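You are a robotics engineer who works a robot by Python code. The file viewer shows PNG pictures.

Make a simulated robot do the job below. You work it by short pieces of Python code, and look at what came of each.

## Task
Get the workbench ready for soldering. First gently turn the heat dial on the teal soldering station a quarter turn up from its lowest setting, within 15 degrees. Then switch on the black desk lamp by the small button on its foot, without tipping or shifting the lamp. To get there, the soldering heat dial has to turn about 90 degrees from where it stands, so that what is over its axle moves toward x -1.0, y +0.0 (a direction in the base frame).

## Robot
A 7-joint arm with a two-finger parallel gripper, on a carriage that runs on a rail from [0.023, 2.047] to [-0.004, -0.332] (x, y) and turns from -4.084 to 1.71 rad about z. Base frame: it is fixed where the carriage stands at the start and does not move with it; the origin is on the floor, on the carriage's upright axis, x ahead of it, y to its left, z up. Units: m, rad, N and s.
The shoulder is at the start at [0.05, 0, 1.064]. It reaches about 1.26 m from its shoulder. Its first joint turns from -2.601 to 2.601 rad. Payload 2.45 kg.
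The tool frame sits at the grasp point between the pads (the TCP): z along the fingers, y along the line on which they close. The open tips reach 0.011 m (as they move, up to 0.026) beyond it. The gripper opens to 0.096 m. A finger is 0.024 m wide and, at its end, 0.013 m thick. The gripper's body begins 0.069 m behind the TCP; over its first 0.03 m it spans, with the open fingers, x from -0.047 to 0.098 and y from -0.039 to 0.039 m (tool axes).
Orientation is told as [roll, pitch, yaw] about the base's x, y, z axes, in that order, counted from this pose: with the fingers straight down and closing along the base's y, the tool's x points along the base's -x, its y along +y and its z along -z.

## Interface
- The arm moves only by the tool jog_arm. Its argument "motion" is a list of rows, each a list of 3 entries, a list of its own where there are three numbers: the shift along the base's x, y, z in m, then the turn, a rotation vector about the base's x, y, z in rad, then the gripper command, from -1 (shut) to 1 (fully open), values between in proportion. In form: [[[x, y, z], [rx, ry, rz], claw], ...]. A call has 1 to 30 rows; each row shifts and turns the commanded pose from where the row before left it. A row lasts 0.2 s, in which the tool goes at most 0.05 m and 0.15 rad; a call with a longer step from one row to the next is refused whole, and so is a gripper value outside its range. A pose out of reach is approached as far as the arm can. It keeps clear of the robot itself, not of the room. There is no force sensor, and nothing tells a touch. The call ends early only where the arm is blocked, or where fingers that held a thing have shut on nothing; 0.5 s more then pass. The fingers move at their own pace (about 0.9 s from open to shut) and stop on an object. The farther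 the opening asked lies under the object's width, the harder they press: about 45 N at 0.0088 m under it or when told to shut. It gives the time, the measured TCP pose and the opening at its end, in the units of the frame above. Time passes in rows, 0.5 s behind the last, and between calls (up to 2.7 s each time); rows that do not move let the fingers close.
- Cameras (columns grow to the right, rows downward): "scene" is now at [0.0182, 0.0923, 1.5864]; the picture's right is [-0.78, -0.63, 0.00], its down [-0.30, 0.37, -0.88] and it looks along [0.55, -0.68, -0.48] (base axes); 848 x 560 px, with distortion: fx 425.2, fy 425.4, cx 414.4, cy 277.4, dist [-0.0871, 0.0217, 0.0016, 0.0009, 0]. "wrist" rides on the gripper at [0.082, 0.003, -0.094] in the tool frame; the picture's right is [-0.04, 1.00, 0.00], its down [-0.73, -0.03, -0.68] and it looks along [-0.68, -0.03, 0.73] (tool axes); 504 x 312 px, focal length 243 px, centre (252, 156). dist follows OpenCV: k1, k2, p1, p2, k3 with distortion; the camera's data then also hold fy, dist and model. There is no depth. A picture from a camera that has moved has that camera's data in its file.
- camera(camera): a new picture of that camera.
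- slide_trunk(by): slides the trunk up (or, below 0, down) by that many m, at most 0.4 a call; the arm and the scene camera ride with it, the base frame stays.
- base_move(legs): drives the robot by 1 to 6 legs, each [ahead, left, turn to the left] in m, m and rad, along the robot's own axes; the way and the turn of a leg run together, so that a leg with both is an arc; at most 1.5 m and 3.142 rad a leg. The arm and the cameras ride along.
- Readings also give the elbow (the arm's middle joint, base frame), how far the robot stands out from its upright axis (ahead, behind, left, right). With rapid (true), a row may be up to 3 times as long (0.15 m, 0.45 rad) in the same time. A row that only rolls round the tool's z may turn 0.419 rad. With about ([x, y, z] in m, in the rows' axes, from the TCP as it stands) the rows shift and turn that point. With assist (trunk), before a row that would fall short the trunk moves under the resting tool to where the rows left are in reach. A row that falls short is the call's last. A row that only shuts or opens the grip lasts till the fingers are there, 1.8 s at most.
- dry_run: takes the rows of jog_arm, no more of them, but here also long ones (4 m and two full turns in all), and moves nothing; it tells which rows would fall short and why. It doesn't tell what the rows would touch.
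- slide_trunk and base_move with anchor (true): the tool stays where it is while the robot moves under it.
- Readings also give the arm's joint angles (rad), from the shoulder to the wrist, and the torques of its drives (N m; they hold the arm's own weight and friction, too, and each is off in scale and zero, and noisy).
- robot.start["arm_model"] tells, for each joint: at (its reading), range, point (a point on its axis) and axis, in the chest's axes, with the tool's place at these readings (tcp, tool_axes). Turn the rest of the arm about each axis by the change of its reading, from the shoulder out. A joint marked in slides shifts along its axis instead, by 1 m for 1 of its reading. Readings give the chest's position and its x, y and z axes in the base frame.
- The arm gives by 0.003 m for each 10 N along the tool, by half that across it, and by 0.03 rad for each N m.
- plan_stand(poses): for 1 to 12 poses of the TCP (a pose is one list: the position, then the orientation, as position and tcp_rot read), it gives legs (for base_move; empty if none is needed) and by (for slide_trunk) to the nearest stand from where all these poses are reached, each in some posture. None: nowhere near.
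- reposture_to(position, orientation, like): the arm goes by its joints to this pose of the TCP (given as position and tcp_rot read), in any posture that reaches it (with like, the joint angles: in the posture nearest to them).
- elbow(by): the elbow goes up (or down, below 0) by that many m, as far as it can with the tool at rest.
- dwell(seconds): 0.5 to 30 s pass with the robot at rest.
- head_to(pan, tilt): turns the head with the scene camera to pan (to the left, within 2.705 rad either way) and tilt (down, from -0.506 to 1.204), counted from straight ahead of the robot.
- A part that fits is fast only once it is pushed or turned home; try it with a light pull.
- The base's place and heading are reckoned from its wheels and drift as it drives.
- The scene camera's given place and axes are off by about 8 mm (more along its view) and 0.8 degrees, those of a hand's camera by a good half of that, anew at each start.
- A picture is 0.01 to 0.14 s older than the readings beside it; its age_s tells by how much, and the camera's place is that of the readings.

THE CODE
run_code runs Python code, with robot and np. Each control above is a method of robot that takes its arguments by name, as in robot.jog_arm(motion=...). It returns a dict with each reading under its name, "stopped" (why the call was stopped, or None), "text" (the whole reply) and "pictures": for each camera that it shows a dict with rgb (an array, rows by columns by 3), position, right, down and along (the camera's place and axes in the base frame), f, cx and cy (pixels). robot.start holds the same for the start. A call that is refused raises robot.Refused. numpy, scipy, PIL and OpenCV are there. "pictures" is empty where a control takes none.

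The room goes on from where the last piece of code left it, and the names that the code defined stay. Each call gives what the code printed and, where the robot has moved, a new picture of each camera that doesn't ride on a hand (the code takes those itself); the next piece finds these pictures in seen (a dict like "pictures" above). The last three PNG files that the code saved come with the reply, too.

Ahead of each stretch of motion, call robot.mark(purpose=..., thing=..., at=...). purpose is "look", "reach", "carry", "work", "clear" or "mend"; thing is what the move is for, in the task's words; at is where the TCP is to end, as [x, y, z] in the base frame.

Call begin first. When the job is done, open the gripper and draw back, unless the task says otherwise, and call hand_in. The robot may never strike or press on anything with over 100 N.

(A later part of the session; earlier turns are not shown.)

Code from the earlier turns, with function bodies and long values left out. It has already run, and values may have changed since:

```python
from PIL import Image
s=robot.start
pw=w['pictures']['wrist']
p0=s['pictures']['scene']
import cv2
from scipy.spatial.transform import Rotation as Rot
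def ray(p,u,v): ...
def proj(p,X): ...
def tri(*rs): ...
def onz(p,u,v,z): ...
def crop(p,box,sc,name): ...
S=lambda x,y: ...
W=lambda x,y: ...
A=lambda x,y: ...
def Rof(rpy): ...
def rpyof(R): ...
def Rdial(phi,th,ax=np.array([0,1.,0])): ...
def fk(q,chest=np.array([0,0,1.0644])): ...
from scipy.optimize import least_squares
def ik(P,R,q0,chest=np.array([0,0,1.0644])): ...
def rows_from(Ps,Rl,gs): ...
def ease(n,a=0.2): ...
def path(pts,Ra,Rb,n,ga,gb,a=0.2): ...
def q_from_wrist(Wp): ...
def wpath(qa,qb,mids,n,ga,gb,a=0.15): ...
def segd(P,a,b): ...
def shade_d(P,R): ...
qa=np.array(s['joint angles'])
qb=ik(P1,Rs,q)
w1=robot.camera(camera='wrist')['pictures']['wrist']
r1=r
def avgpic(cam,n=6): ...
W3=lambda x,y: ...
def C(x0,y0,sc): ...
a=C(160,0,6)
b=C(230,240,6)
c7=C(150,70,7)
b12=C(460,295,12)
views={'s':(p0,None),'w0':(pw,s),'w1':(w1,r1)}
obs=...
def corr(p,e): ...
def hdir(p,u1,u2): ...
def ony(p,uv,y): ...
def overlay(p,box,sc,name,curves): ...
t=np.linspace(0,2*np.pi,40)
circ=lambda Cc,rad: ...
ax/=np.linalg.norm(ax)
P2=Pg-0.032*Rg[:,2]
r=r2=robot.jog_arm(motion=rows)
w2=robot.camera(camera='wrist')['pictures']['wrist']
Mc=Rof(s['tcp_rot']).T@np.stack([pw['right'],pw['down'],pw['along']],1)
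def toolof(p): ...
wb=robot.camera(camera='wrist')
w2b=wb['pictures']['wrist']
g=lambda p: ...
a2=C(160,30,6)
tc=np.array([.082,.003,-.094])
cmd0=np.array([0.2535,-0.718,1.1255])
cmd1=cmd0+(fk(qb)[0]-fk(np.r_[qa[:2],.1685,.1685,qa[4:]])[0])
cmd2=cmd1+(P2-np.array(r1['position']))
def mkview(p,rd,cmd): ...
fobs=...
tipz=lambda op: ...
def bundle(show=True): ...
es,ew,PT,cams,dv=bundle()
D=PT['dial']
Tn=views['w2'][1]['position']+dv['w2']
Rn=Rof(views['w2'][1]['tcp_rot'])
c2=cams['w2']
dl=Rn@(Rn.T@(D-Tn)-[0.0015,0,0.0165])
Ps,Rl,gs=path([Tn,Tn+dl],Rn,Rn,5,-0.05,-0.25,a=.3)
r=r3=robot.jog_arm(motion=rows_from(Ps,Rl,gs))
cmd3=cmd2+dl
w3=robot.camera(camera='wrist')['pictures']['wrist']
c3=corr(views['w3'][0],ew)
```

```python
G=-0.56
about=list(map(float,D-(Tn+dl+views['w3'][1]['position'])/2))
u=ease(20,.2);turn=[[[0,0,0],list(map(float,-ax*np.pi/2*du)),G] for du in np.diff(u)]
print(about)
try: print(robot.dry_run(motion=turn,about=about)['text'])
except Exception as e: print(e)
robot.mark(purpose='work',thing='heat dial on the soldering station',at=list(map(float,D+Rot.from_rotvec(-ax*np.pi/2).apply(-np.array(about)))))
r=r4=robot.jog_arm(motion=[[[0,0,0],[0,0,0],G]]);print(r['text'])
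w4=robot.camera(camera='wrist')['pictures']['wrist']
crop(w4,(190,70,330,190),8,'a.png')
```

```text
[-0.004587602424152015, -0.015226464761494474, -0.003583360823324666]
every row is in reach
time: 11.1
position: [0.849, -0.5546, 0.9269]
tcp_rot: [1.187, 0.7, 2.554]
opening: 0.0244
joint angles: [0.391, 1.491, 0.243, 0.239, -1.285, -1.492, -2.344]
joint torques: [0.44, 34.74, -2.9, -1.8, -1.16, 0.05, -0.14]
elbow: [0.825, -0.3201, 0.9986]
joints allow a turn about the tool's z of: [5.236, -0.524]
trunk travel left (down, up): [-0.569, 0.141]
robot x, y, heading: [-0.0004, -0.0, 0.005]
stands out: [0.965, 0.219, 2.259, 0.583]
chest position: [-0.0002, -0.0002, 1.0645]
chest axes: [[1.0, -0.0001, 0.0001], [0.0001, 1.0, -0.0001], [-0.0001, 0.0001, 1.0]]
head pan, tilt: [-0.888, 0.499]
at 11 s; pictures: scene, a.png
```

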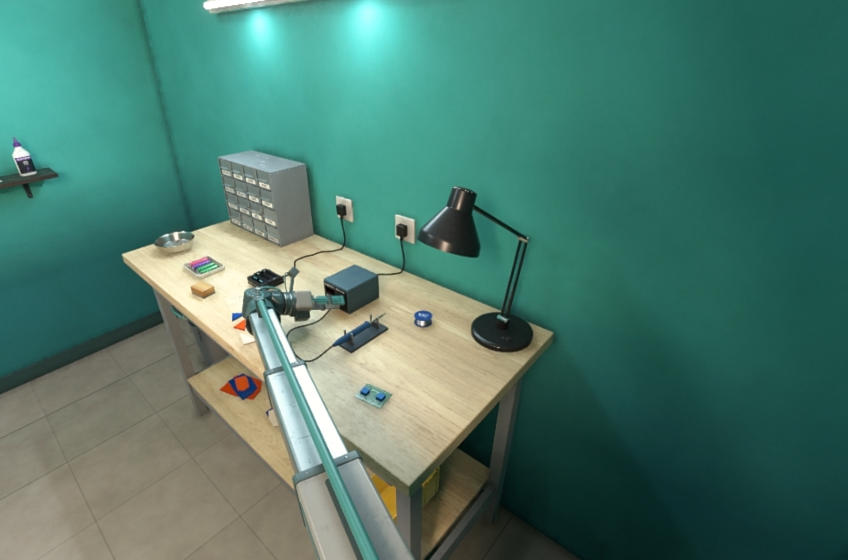

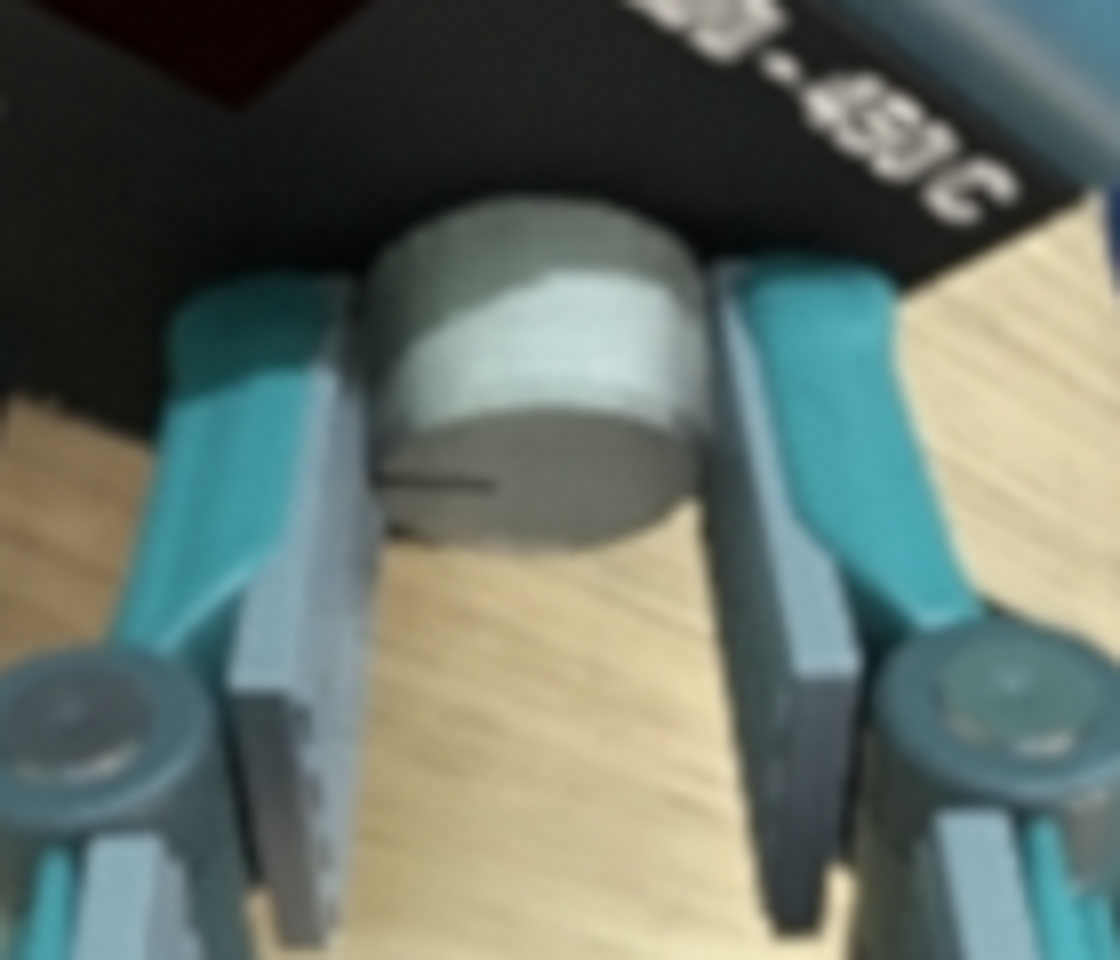

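```python
r=r5=robot.jog_arm(motion=turn,about=about);print(r['text'])
w5=robot.camera(camera='wrist')['pictures']['wrist']
crop(w5,(190,70,330,190),8,'a.png');crop(w5,(0,0,504,312),3,'w.png')
```

```text
time: 15.5
position: [0.8422, -0.5531, 0.9269]
tcp_rot: [-1.185, 0.708, 0.537]
opening: 0.0244
joint angles: [0.449, 1.48, 0.182, 0.178, -1.264, -0.848, -0.881]
joint torques: [2.15, 30.59, -10.16, -7.5, -1.0, -1.05, 0.02]
elbow: [0.6955, -0.3088, 1.0004]
joints allow a turn about the tool's z of: [3.84, -2.094]
trunk travel left (down, up): [-0.569, 0.141]
robot x, y, heading: [-0.0004, -0.0, 0.005]
stands out: [0.876, 0.219, 2.259, 0.583]
chest position: [0.0002, -0.0004, 1.0644]
chest axes: [[1.0, -0.0001, -0.0003], [0.0001, 1.0, 0.0001], [0.0003, -0.0001, 1.0]]
head pan, tilt: [-0.888, 0.499]
at 16 s; pictures: scene, a.png, w.png
```

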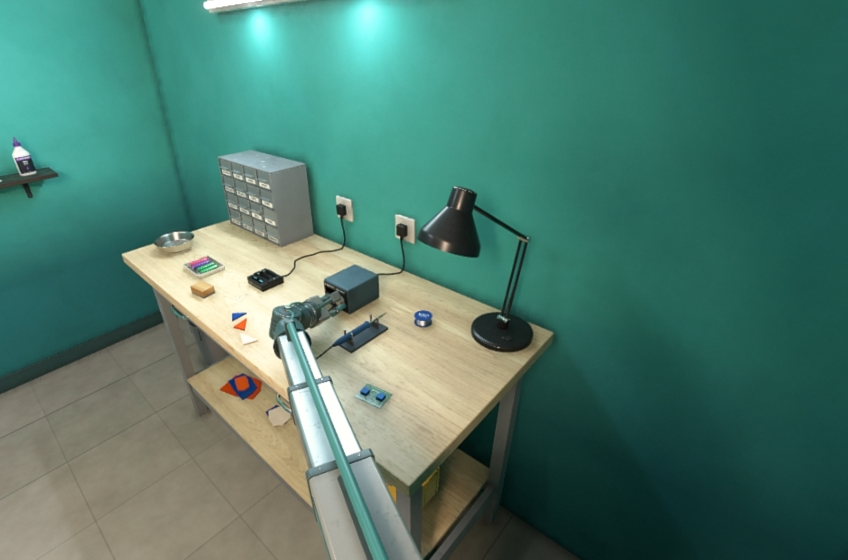

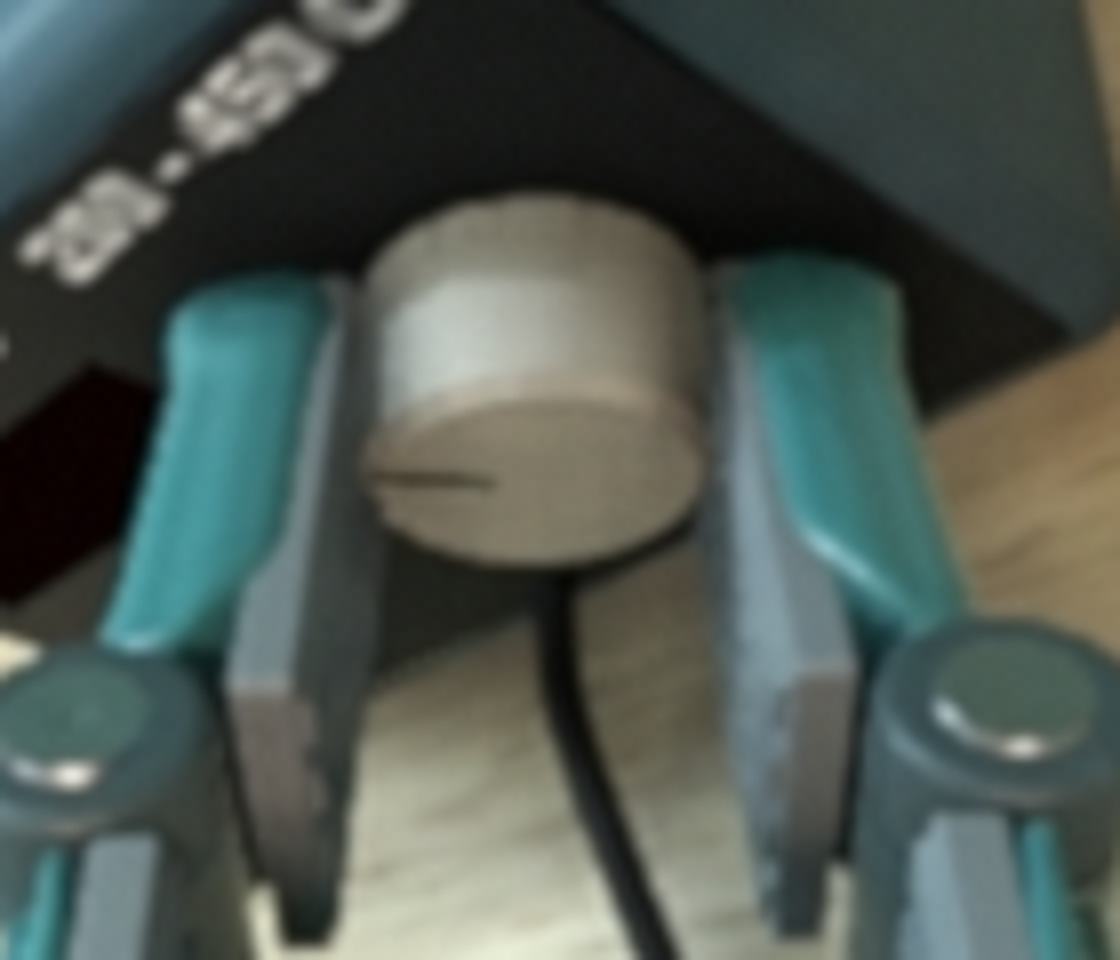

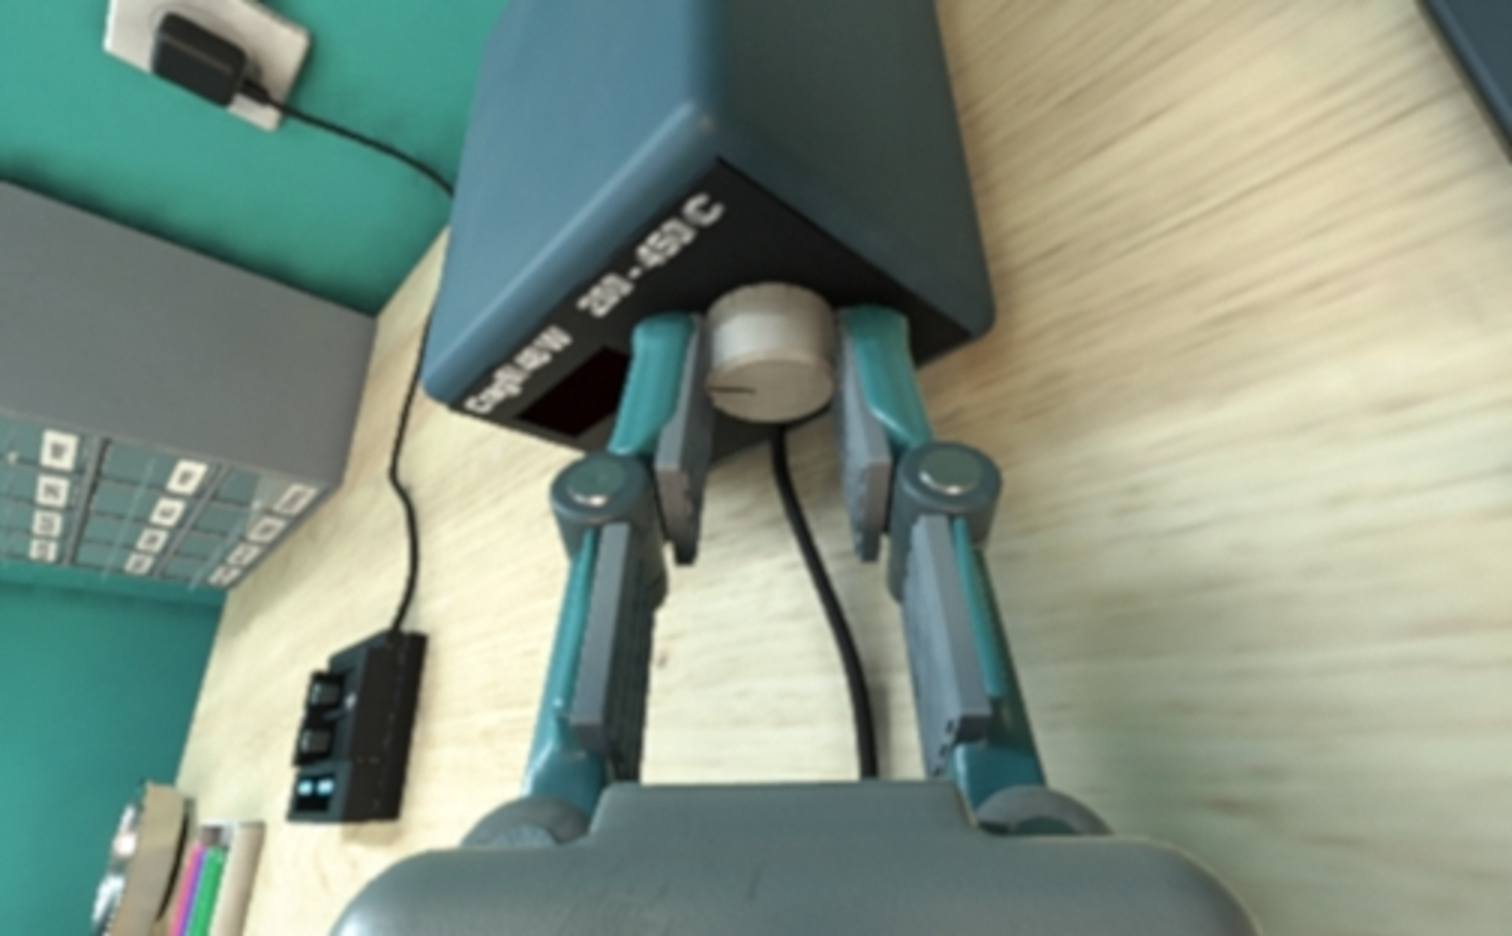

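```python
R5=Rot.from_rotvec(-ax*np.pi/2).as_matrix()@Rn
cmd5=cmd3+np.array(about)+Rot.from_rotvec(-ax*np.pi/2).apply(-np.array(about))
back=-0.055*R5[:,2]+np.array([0,0,0.008]);cmd6=cmd5+back
robot.mark(purpose='clear',thing='heat dial on the soldering station',at=list(map(float,cmd6)))
Ps,Rl,gs=path([cmd5,cmd6],R5,R5,4,-0.1,-0.1,a=.3)
r=r6=robot.jog_arm(motion=[[[0,0,0],[0,0,0],-0.1]]+rows_from(Ps,Rl,gs));print(r['text'])
w6=robot.camera(camera='wrist')['pictures']['wrist']
views['w6']=mkview(w6,r6,cmd6);c6=corr(views['w6'][0],ew)
# straighten the panel in the pictures before and after
def rect(cm):
    side=np.cross(ax,[0,0,1.]);gx,gz=np.meshgrid(np.linspace(.03,-.03,600),np.linspace(.04,-.02,600))
    X=D+gx.reshape(-1,1)*side+gz.reshape(-1,1)*np.array([0,0,1.]);uv=proj(cm,X).reshape(600,600,2).astype(np.float32)
    return cv2.remap(cm['rgb'],uv[...,0],uv[...,1],cv2.INTER_CUBIC)
Image.fromarray(np.hstack([rect(c2),rect(c6)])).save('a.png');crop(w6,(0,0,504,312),2,'w.png')
```

```text
time: 17.4
position: [0.8271, -0.5011, 0.9508]
tcp_rot: [-1.185, 0.708, 0.537]
opening: 0.0432
joint angles: [0.398, 1.503, 0.162, 0.159, -1.253, -0.902, -0.89]
joint torques: [0.69, 30.94, -3.56, -2.54, -1.16, -0.07, -0.15]
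elbow: [0.6768, -0.2595, 1.0158]
joints allow a turn about the tool's z of: [3.84, -2.094]
trunk travel left (down, up): [-0.569, 0.141]
robot x, y, heading: [-0.0004, -0.0, 0.005]
stands out: [0.865, 0.219, 2.259, 0.544]
chest position: [-0.0001, -0.0003, 1.0644]
chest axes: [[1.0, 0.0, 0.0], [0.0, 1.0, 0.0], [0.0, 0.0, 1.0]]
head pan, tilt: [-0.888, 0.499]
[ 0.8253 -0.5032  0.9476] [0.8271, -0.5011, 0.9508] [ 0.827  -0.5035  0.9508]
at 17 s; pictures: scene, a.png, w.png
```

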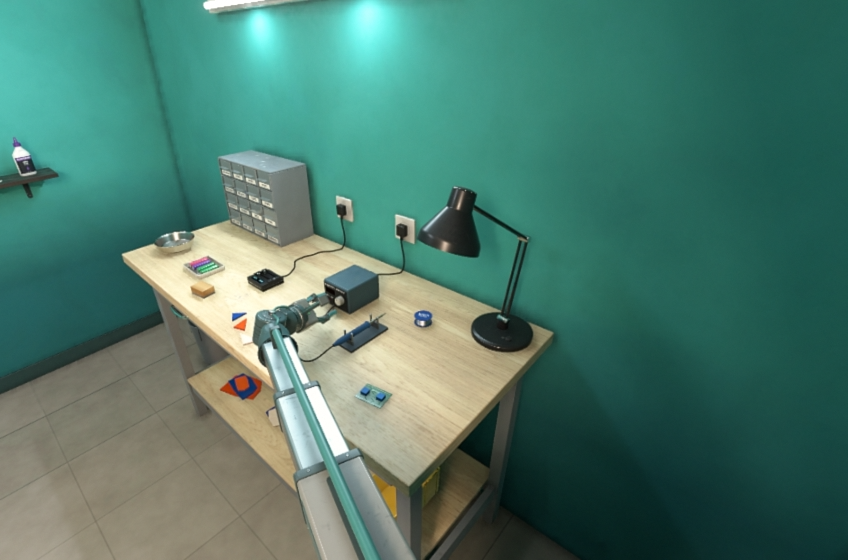

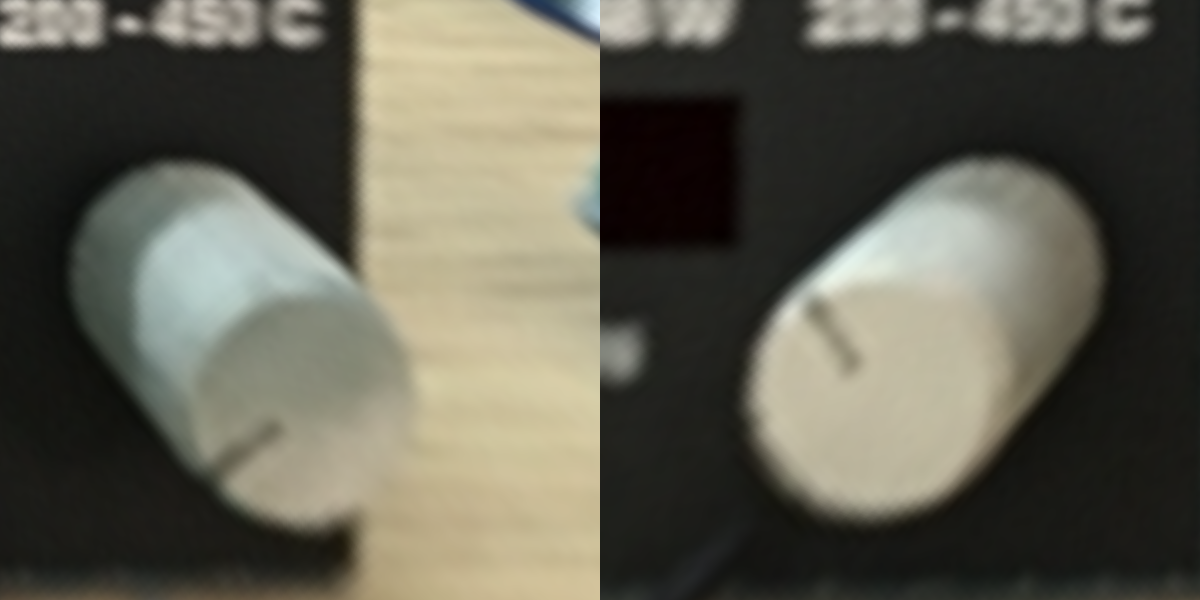

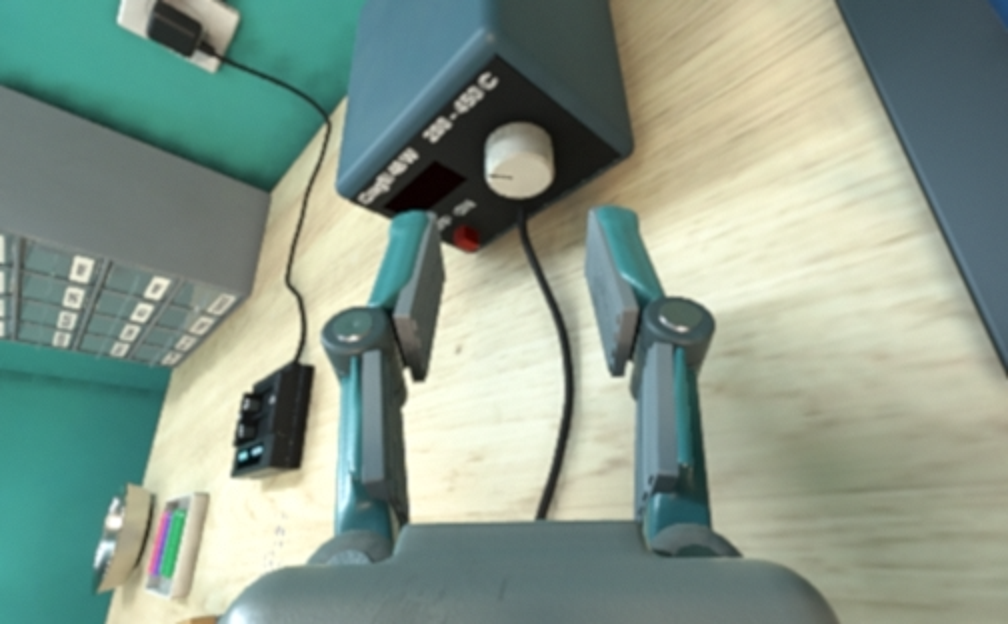

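```python
cS=cams['s'];c0=cams['w0']
post,e=tri(ray(cS,*b12(512,283)),ray(c0,*c7(437,600)),ray(c2,*W3(1176,252)));print('hinge',post,e)
o,d1=ray(c0,*W(412,325));_,d2=ray(c0,*W(335,475));n=np.cross(d1,d2)
o2,d=ray(cS,*S(1022,282));E=o2+d*((o-o2)@n)/(d@n);print('lamp elbow near rod',E)
o,d1=ray(c2,*W3(1200,238));_,d2=ray(c2,*W3(1508,46));n=np.cross(d1,d2)
o2,d=ray(cS,*S(1012,278));E=o2+d*((o-o2)@n)/(d@n);print('lamp elbow',E)
for x in (.42,.45,.48):
    print([ (lambda o,d:o+d*(x-o[0])/d[0])(*ray(cS,*S(*uv))) for uv in [(820,150),(778,85),(715,290)]])
B=PT['button']
def Rpress(tilt,az):
    h=np.array([np.cos(az),np.sin(az),0]);z=-(np.cos(tilt)*np.array([0,0,1.])+np.sin(tilt)*h);x=np.cos(tilt)*h-np.sin(tilt)*np.array([0,0,1.])
    return np.stack([x,np.cross(z,x),z],1)
Rp=Rpress(np.radians(25),np.radians(155))
edge=np.array([0.0105,0,0.0255])
Pp=B-Rp@edge;P7=Pp+np.array([-0.004,0.006,0.035]);print(Pp,P7)
qa6=ik(cmd6,R5,np.array(r6['joint angles']));qb7=ik(P7,Rp,np.array([1.2,1.7,.15,.15,-.3,-1.4,-.9]))
Ps,Rl,gs,Q=wpath(qa6,qb7,[[0.66,-0.26,1.10],[0.45,-0.29,1.165],[0.285,-0.41,1.185],[0.245,-0.57,1.185]],30,-0.1,-1)
for P,R,q in zip(Ps,Rl,Q):
    Wp=P-.217*R[:,2];print(P,q,round(shade_d(P,R),3),round(min(segd(Wp,post,E),segd(Wp,E,[.44,-.64,1.29])),3))
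rows=rows_from(Ps,Rl,gs)
print(max(np.linalg.norm(r[0]) for r in rows),max(np.linalg.norm(r[1]) for r in rows))
print(robot.dry_run(motion=rows)['text'])
```

```text
hinge [ 0.4346 -0.7938  0.9268] [0.001, 0.0011, 0.0005]
lamp elbow near rod [ 0.4185 -0.8381  1.1462]
lamp elbow [ 0.4252 -0.8373  1.1473]
[array([ 0.42  , -0.5844,  1.3027]), array([ 0.42  , -0.5437,  1.3449]), array([ 0.42  , -0.5006,  1.2584])]
[array([ 0.45  , -0.6345,  1.2818]), array([ 0.45  , -0.5908,  1.3272]), array([ 0.45  , -0.5445,  1.2342])]
[array([ 0.48  , -0.6846,  1.261 ]), array([ 0.48  , -0.6379,  1.3094]), array([ 0.48  , -0.5884,  1.21  ])]
[ 0.3923 -0.7572  0.9279] [ 0.3883 -0.7512  0.9629]
[ 0.827  -0.5035  0.9508] [ 0.4     1.5055  0.1614  0.1614 -1.2478 -0.9025 -0.8953] 0.346 0.546
[ 0.8241 -0.5018  0.9525] [ 0.3996  1.5085  0.1598  0.1598 -1.241  -0.9046 -0.8949] 0.344 0.544
[ 0.8156 -0.4967  0.9577] [ 0.3985  1.5175  0.155   0.155  -1.2207 -0.911  -0.8936] 0.339 0.538
[ 0.8015 -0.4883  0.9663] [ 0.3968  1.5329  0.147   0.147  -1.1868 -0.9215 -0.8915] 0.33 0.529
[ 0.7818 -0.4768  0.978 ] [ 0.3951  1.5551  0.1359  0.1359 -1.1394 -0.9363 -0.8886] 0.319 0.516
[ 0.7558 -0.4632  0.9919] [ 0.3951  1.5842  0.1217  0.1217 -1.0784 -0.9552 -0.8849] 0.303 0.5
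[ 0.7281 -0.4517  1.004 ] [ 0.3995  1.613   0.1077  0.1077 -1.0175 -0.9742 -0.8811] 0.287 0.485
[ 0.698  -0.4434  1.0135] [ 0.4101  1.6407  0.0936  0.0936 -0.9565 -0.9932 -0.8774] 0.27 0.469
[ 0.6652 -0.4385  1.0205] [ 0.4284  1.6668  0.0796  0.0796 -0.8955 -1.0121 -0.8737] 0.253 0.452
[ 0.6301 -0.4368  1.0252] [ 0.4546  1.6915  0.0659  0.0659 -0.8345 -1.0311 -0.8699] 0.237 0.435
[ 0.5934 -0.438   1.028 ] [ 0.4892  1.7149  0.0527  0.0527 -0.7736 -1.0501 -0.8662] 0.224 0.417
[ 0.5555 -0.4419  1.0294] [ 0.5324  1.7369  0.0404  0.0404 -0.7126 -1.069  -0.8624] 0.216 0.4
[ 0.5171 -0.4481  1.0295] [ 0.584   1.7575  0.0293  0.0293 -0.6516 -1.088  -0.8587] 0.216 0.383
[ 0.4787 -0.4564  1.0287] [ 0.6435  1.7764  0.0198  0.0198 -0.5907 -1.107  -0.855 ] 0.222 0.368
[ 0.4411 -0.4665  1.0272] [ 0.7102  1.7931  0.0122  0.0122 -0.5297 -1.1259 -0.8512] 0.223 0.354
[ 0.405  -0.4786  1.0252] [ 0.7826  1.8068  0.0071  0.0071 -0.4687 -1.1449 -0.8475] 0.216 0.341
[ 0.3713 -0.4929  1.0225] [ 0.8587  1.8166  0.0047  0.0047 -0.4077 -1.1639 -0.8437] 0.213 0.329
[ 0.3409 -0.5094  1.0192] [ 0.9355  1.8219  0.0056  0.0056 -0.3468 -1.1829 -0.84  ] 0.212 0.317
[ 0.315  -0.5284  1.0156] [ 1.0094  1.8225  0.0097  0.0097 -0.2858 -1.2018 -0.8363] 0.21 0.304
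[ 0.2946 -0.5501  1.0117] [ 1.077   1.8186  0.0173  0.0173 -0.2248 -1.2208 -0.8325] 0.209 0.291
[ 0.2804 -0.5744  1.0077] [ 1.1353  1.811   0.0281  0.0281 -0.1638 -1.2398 -0.8288] 0.206 0.277
[ 0.2731 -0.6003  1.0034] [ 1.1819  1.8004  0.0414  0.0414 -0.1029 -1.2587 -0.825 ] 0.206 0.263
[ 0.2731 -0.6266  0.9987] [ 1.2158  1.7876  0.0564  0.0564 -0.0419 -1.2777 -0.8213] 0.208 0.249
[ 0.2803 -0.6522  0.9934] [ 1.2372  1.773   0.0723  0.0723  0.0191 -1.2967 -0.8176] 0.211 0.236
[ 0.2948 -0.6759  0.9873] [ 1.2467  1.7571  0.0886  0.0886  0.08   -1.3156 -0.8138] 0.215 0.221
[ 0.3152 -0.6975  0.9806] [ 1.2471  1.7404  0.105   0.105   0.141  -1.3346 -0.8101] 0.219 0.202
[ 0.3398 -0.7176  0.9738] [ 1.2419  1.7236  0.1216  0.1216  0.202  -1.3536 -0.8063] 0.221 0.182
[ 0.3606 -0.7325  0.9688] [ 1.2356  1.7109  0.1346  0.1346  0.2494 -1.3683 -0.8034] 0.221 0.164
[ 0.376  -0.7429  0.9654] [ 1.2307  1.7022  0.1439  0.1439  0.2833 -1.3789 -0.8014] 0.22 0.152
[ 0.3853 -0.7491  0.9635] [ 1.2277  1.6971  0.1495  0.1495  0.3036 -1.3852 -0.8001] 0.22 0.144
[ 0.3883 -0.7512  0.9629] [ 1.2267  1.6954  0.1514  0.1514  0.3104 -1.3873 -0.7997] 0.22 0.141
0.039271664111535154 0.096081320371726
every row is in reach
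at 17 s; pictures: scene
```

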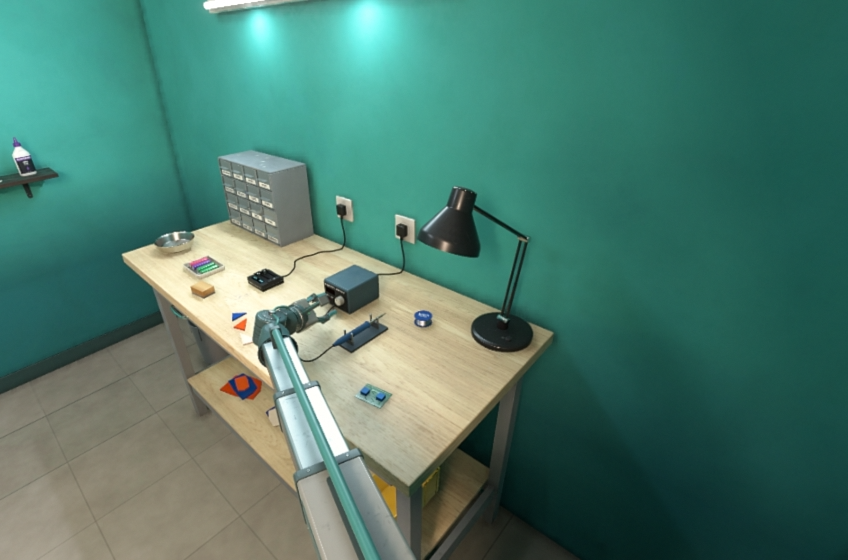

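```python
Ps,Rl,gs,Q=wpath(qa6,qb7,[[0.66,-0.26,1.10],[0.45,-0.29,1.165],[0.285,-0.41,1.185],[0.245,-0.57,1.185]],28,-0.1,-1)
gs=np.clip(-0.1-0.15*np.arange(len(Ps)),-1,1)
robot.mark(purpose='reach',thing="button on the desk lamp's foot",at=list(map(float,P7)))
r=r7=robot.jog_arm(motion=rows_from(Ps,Rl,gs));print(r['text'],P7,rpyof(Rp))
w7=robot.camera(camera='wrist')['pictures']['wrist']
cmd7=P7.copy();views['w7']=mkview(w7,r7,cmd7);c7_=corr(views['w7'][0],ew)
hc=lambda Cc,rad:Cc+rad*np.stack([np.cos(t),np.sin(t),0*t],1)
overlay(c7_,(180,30,340,150),8,'a.png',[(hc(B,.0075),'red'),(B,'red')]);crop(w7,(0,0,504,312),3,'w.png')
```

```text
time: 23.5
position: [0.3904, -0.752, 0.9625]
tcp_rot: [-0.001, -0.432, -0.434]
opening: 0.0
joint angles: [1.225, 1.696, 0.154, 0.15, 0.305, -1.389, -0.799]
joint torques: [1.11, 28.51, 6.07, 3.13, 0.53, 0.38, -0.18]
elbow: [0.2704, -0.6207, 1.1464]
joints allow a turn about the tool's z of: [3.665, -2.094]
trunk travel left (down, up): [-0.569, 0.141]
robot x, y, heading: [-0.0004, -0.0, 0.005]
stands out: [0.413, 0.219, 2.259, 0.781]
chest position: [-0.0001, -0.0003, 1.0644]
chest axes: [[1.0, 0.0, 0.0], [0.0, 1.0, 0.0], [0.0, 0.0, 1.0]]
head pan, tilt: [-0.888, 0.499] [ 0.3883 -0.7512  0.9629] [ 0.     -0.4363 -0.4363]
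[ 0.3873 -0.7518  0.961 ] [0.3904, -0.752, 0.9625] [ 0.3883 -0.7512  0.9629]
at 23 s; pictures: scene, a.png, w.png
```

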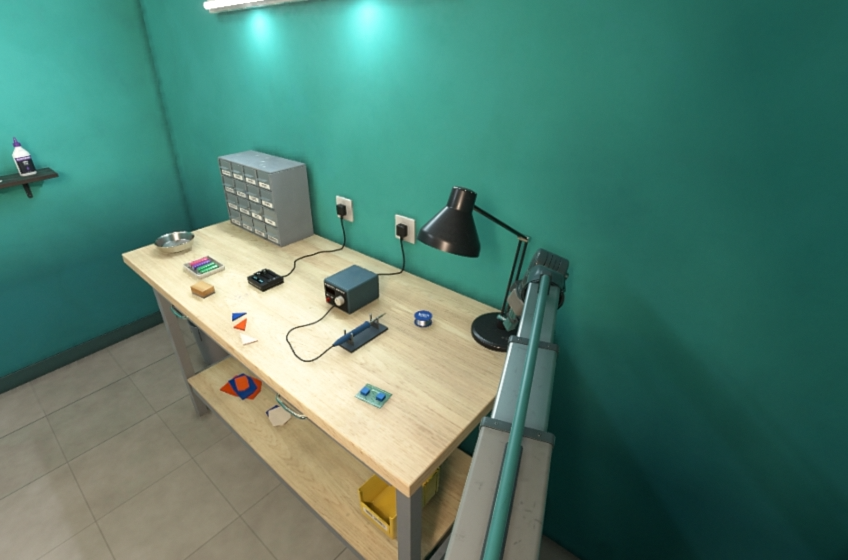

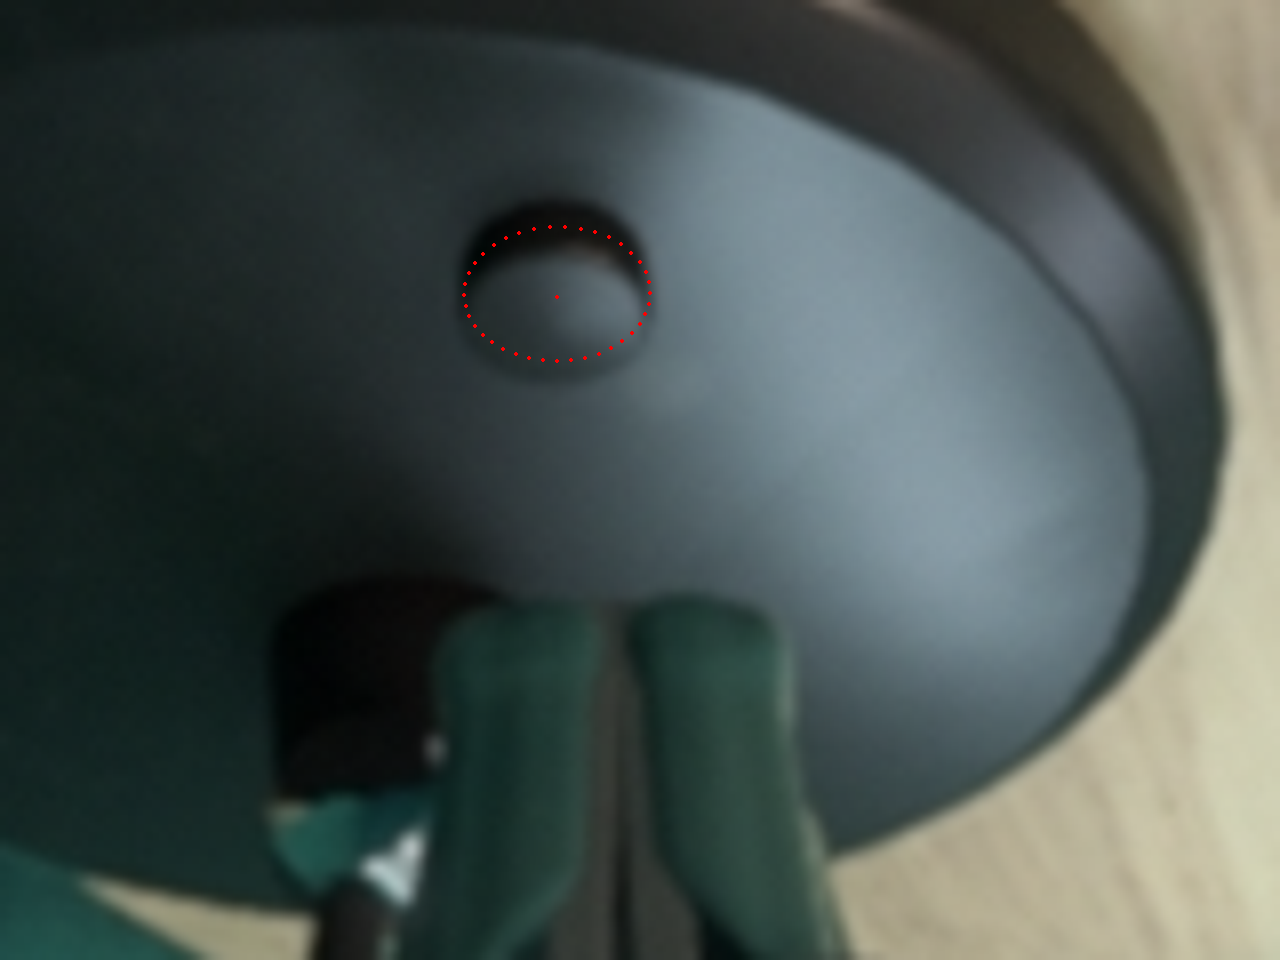

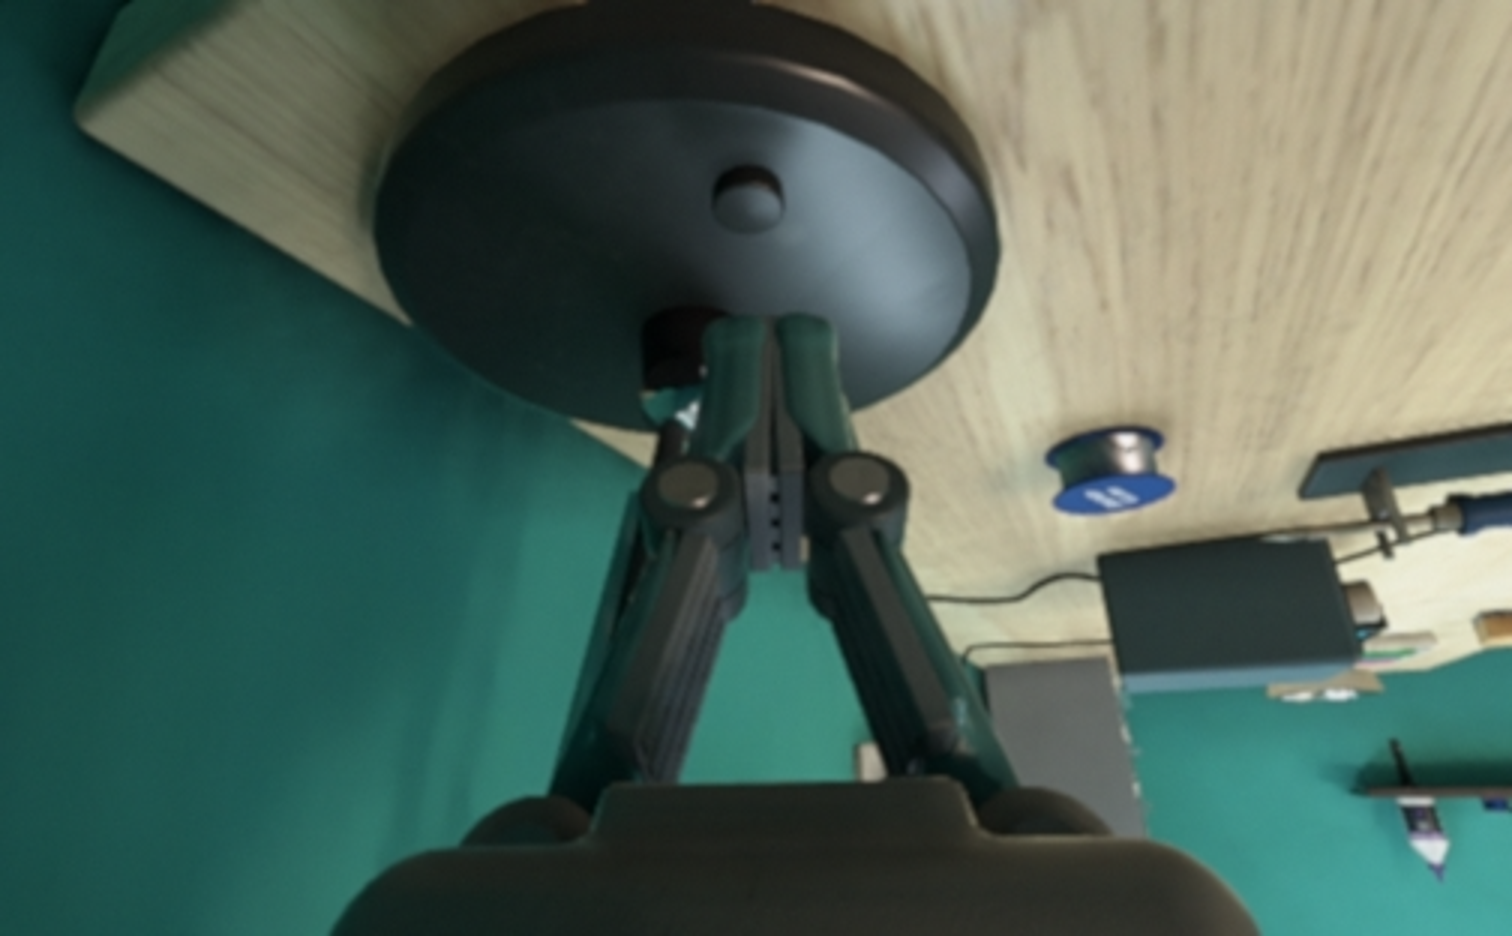

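```python
a7=C(180,30,8)
Bt=onz(c7_,*a7(556,320),0.9025);print(Bt,tri(ray(c7_,*a7(556,320)),ray(c2,*W3(1173.5,334)),ray(c0,*c7(576,384))))
T7=views['w7'][1]['position'];R7=Rof(views['w7'][1]['tcp_rot'])
print('tip px',proj(c7_,T7+R7@edge),a7(612,603))
Pc=Bt-R7@edge
Ps=np.array([T7,T7+(Pc-T7)*[.3,.3,.15],T7+(Pc-T7)*[.75,.75,.45],T7+(Pc-T7)*[1,1,.72],Pc+[0,0,.003],Pc+[0,0,-.001],Pc+[0,0,-.0035],Pc+[0,0,-.005]])
robot.mark(purpose='work',thing="button on the desk lamp's foot",at=list(map(float,Ps[-1])))
r=r8=robot.jog_arm(motion=rows_from(Ps,[R7]*len(Ps),[-1]*len(Ps)));print(r['text'],Ps[-1]);cmd8=cmd7+Ps[-1]-T7
w8=robot.camera(camera='wrist')['pictures']['wrist']
crop(w8,(180,50,340,170),8,'a.png');crop(w8,(0,0,504,312),2,'w.png')
```

```text
[ 0.3936 -0.758   0.9025] (array([ 0.3933, -0.7575,  0.9021]), [0.0007, 0.0009, 0.0002])
tip px [[255.765  106.1622]] (256.0625, 104.9375)
time: 25.1
position: [0.3933, -0.7568, 0.9297]
tcp_rot: [-0.005, -0.436, -0.433]
opening: 0.0
joint angles: [1.223, 1.651, 0.154, 0.152, 0.309, -1.34, -0.812]
joint torques: [-0.32, 21.0, 1.14, -0.08, 0.07, -0.54, -0.12]
elbow: [0.2778, -0.6253, 1.1198]
joints allow a turn about the tool's z of: [3.665, -2.094]
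trunk travel left (down, up): [-0.569, 0.141]
robot x, y, heading: [-0.0004, -0.0, 0.005]
stands out: [0.417, 0.219, 2.259, 0.786]
chest position: [-0.0004, 0.0001, 1.0646]
chest axes: [[1.0, -0.0001, 0.0003], [0.0001, 1.0, -0.0005], [-0.0003, 0.0005, 1.0]]
head pan, tilt: [-0.888, 0.499] [ 0.3926 -0.7575  0.9251]
at 25 s; pictures: scene, a.png, w.png
```

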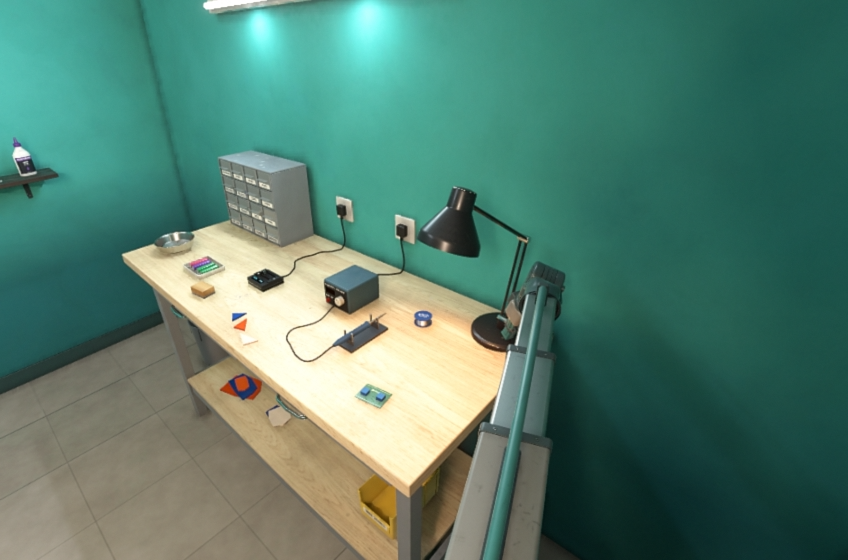

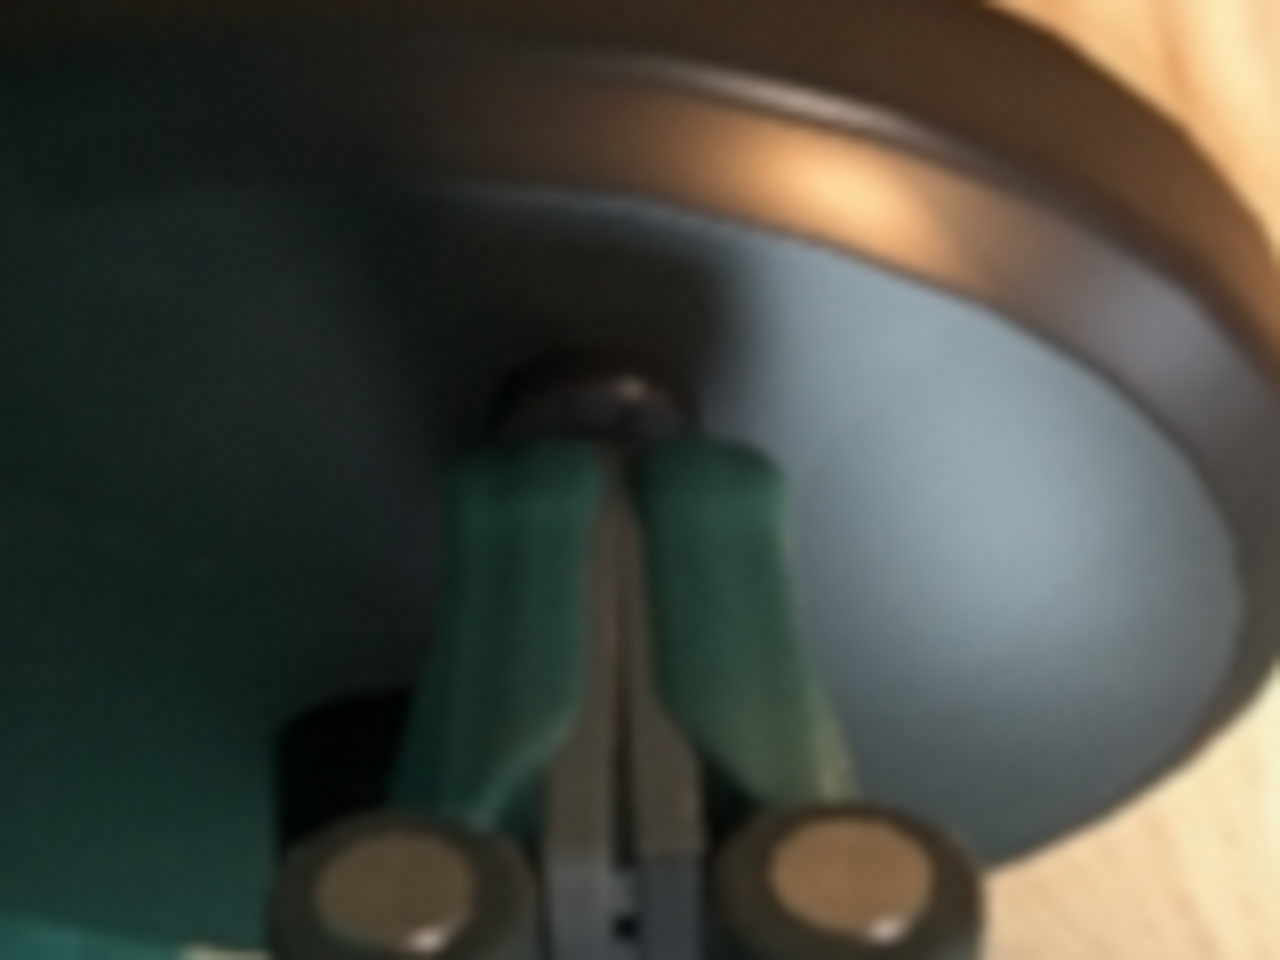

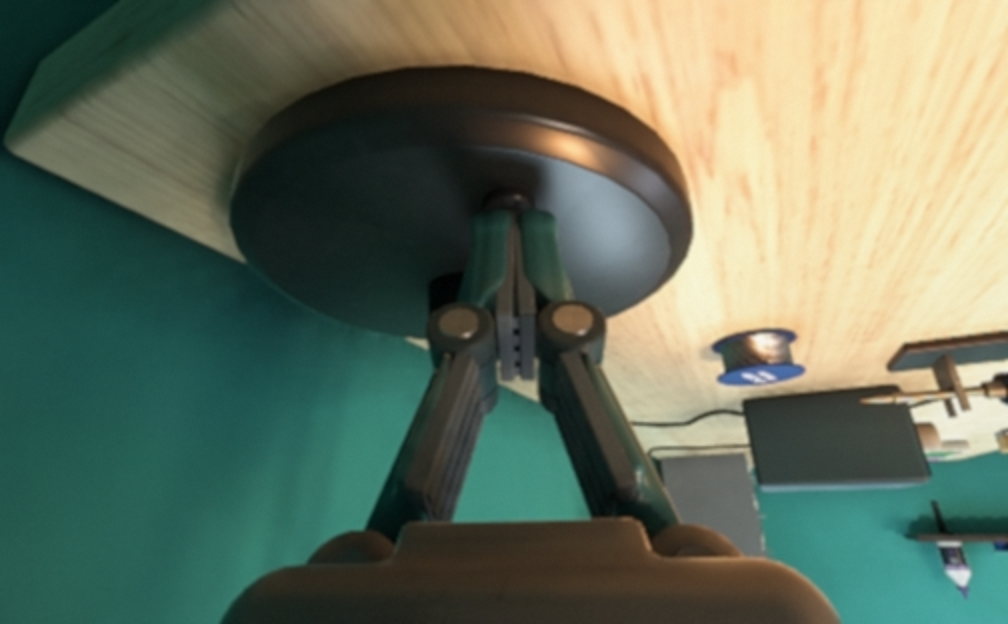

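```python
Pe=np.array([0.285,-0.675,1.01])
Ps,Rl,gs=path([cmd8,cmd8+[-.001,.001,.02],cmd8+[-.025,.018,.055],Pe],Rp,Rp,9,-1,-1,a=.3)
gs=np.array([-1,-1,-1,-1,-1,0,1,1,1,1.]);print(Ps)
robot.mark(purpose='clear',thing="button on the desk lamp's foot",at=list(map(float,Pe)))
r=r9=robot.jog_arm(motion=rows_from(Ps,Rl,gs));print(r['text'])
w9=robot.camera(camera='wrist')['pictures']['wrist'];p9=robot.camera(camera='scene')['pictures']['scene']
crop(w9,(0,0,504,312),2,'w.png')
Image.fromarray(np.hstack([p0['rgb'][170:420,270:560],p9['rgb'][170:420,270:560]])).resize((1740,750),Image.LANCZOS).save('a.png')
for n,(x0,y0,x1,y1) in {'shade':(410,180,500,260),'foot':(465,305,515,355),'station':(318,260,385,318),'iron':(330,312,392,356)}.items():
    print(n,cv2.phaseCorrelate(g(p0)[y0:y1,x0:x1],g(p9)[y0:y1,x0:x1]))
```

```text
[[ 0.3923 -0.757   0.9258]
 [ 0.3923 -0.757   0.931 ]
 [ 0.3912 -0.756   0.9461]
 [ 0.3805 -0.7484  0.9676]
 [ 0.3619 -0.7351  0.9849]
 [ 0.3417 -0.7199  0.9964]
 [ 0.3208 -0.7036  1.0034]
 [ 0.301  -0.6878  1.0075]
 [ 0.289  -0.6782  1.0094]
 [ 0.285  -0.675   1.01  ]]
time: 27.4
position: [0.2868, -0.6758, 1.0094]
tcp_rot: [-0.004, -0.433, -0.436]
opening: 0.0958
joint angles: [1.333, 1.785, 0.106, 0.103, 0.332, -1.506, -0.873]
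joint torques: [1.29, 25.27, 9.85, 5.04, 0.41, 0.12, -0.15]
elbow: [0.1814, -0.5434, 1.1808]
joints allow a turn about the tool's z of: [3.84, -2.094]
trunk travel left (down, up): [-0.569, 0.141]
robot x, y, heading: [-0.0004, -0.0, 0.005]
stands out: [0.325, 0.218, 2.259, 0.736]
chest position: [-0.0001, -0.0003, 1.0644]
chest axes: [[1.0, 0.0, 0.0], [0.0, 1.0, 0.0], [0.0, 0.0, 1.0]]
head pan, tilt: [-0.888, 0.499]
shade ((-0.022113262123703237, -0.03582694690906152), 1.0110128198729622)
foot ((-0.08017920429799119, 0.10142021768326615), 1.0131808361053467)
station ((0.2469161226053913, 0.20846657952056802), 0.9683563345008426)
iron ((0.077634081379653, 0.5236365143575021), 0.9194296841820081)
at 27 s; pictures: scene, w.png, a.png
```

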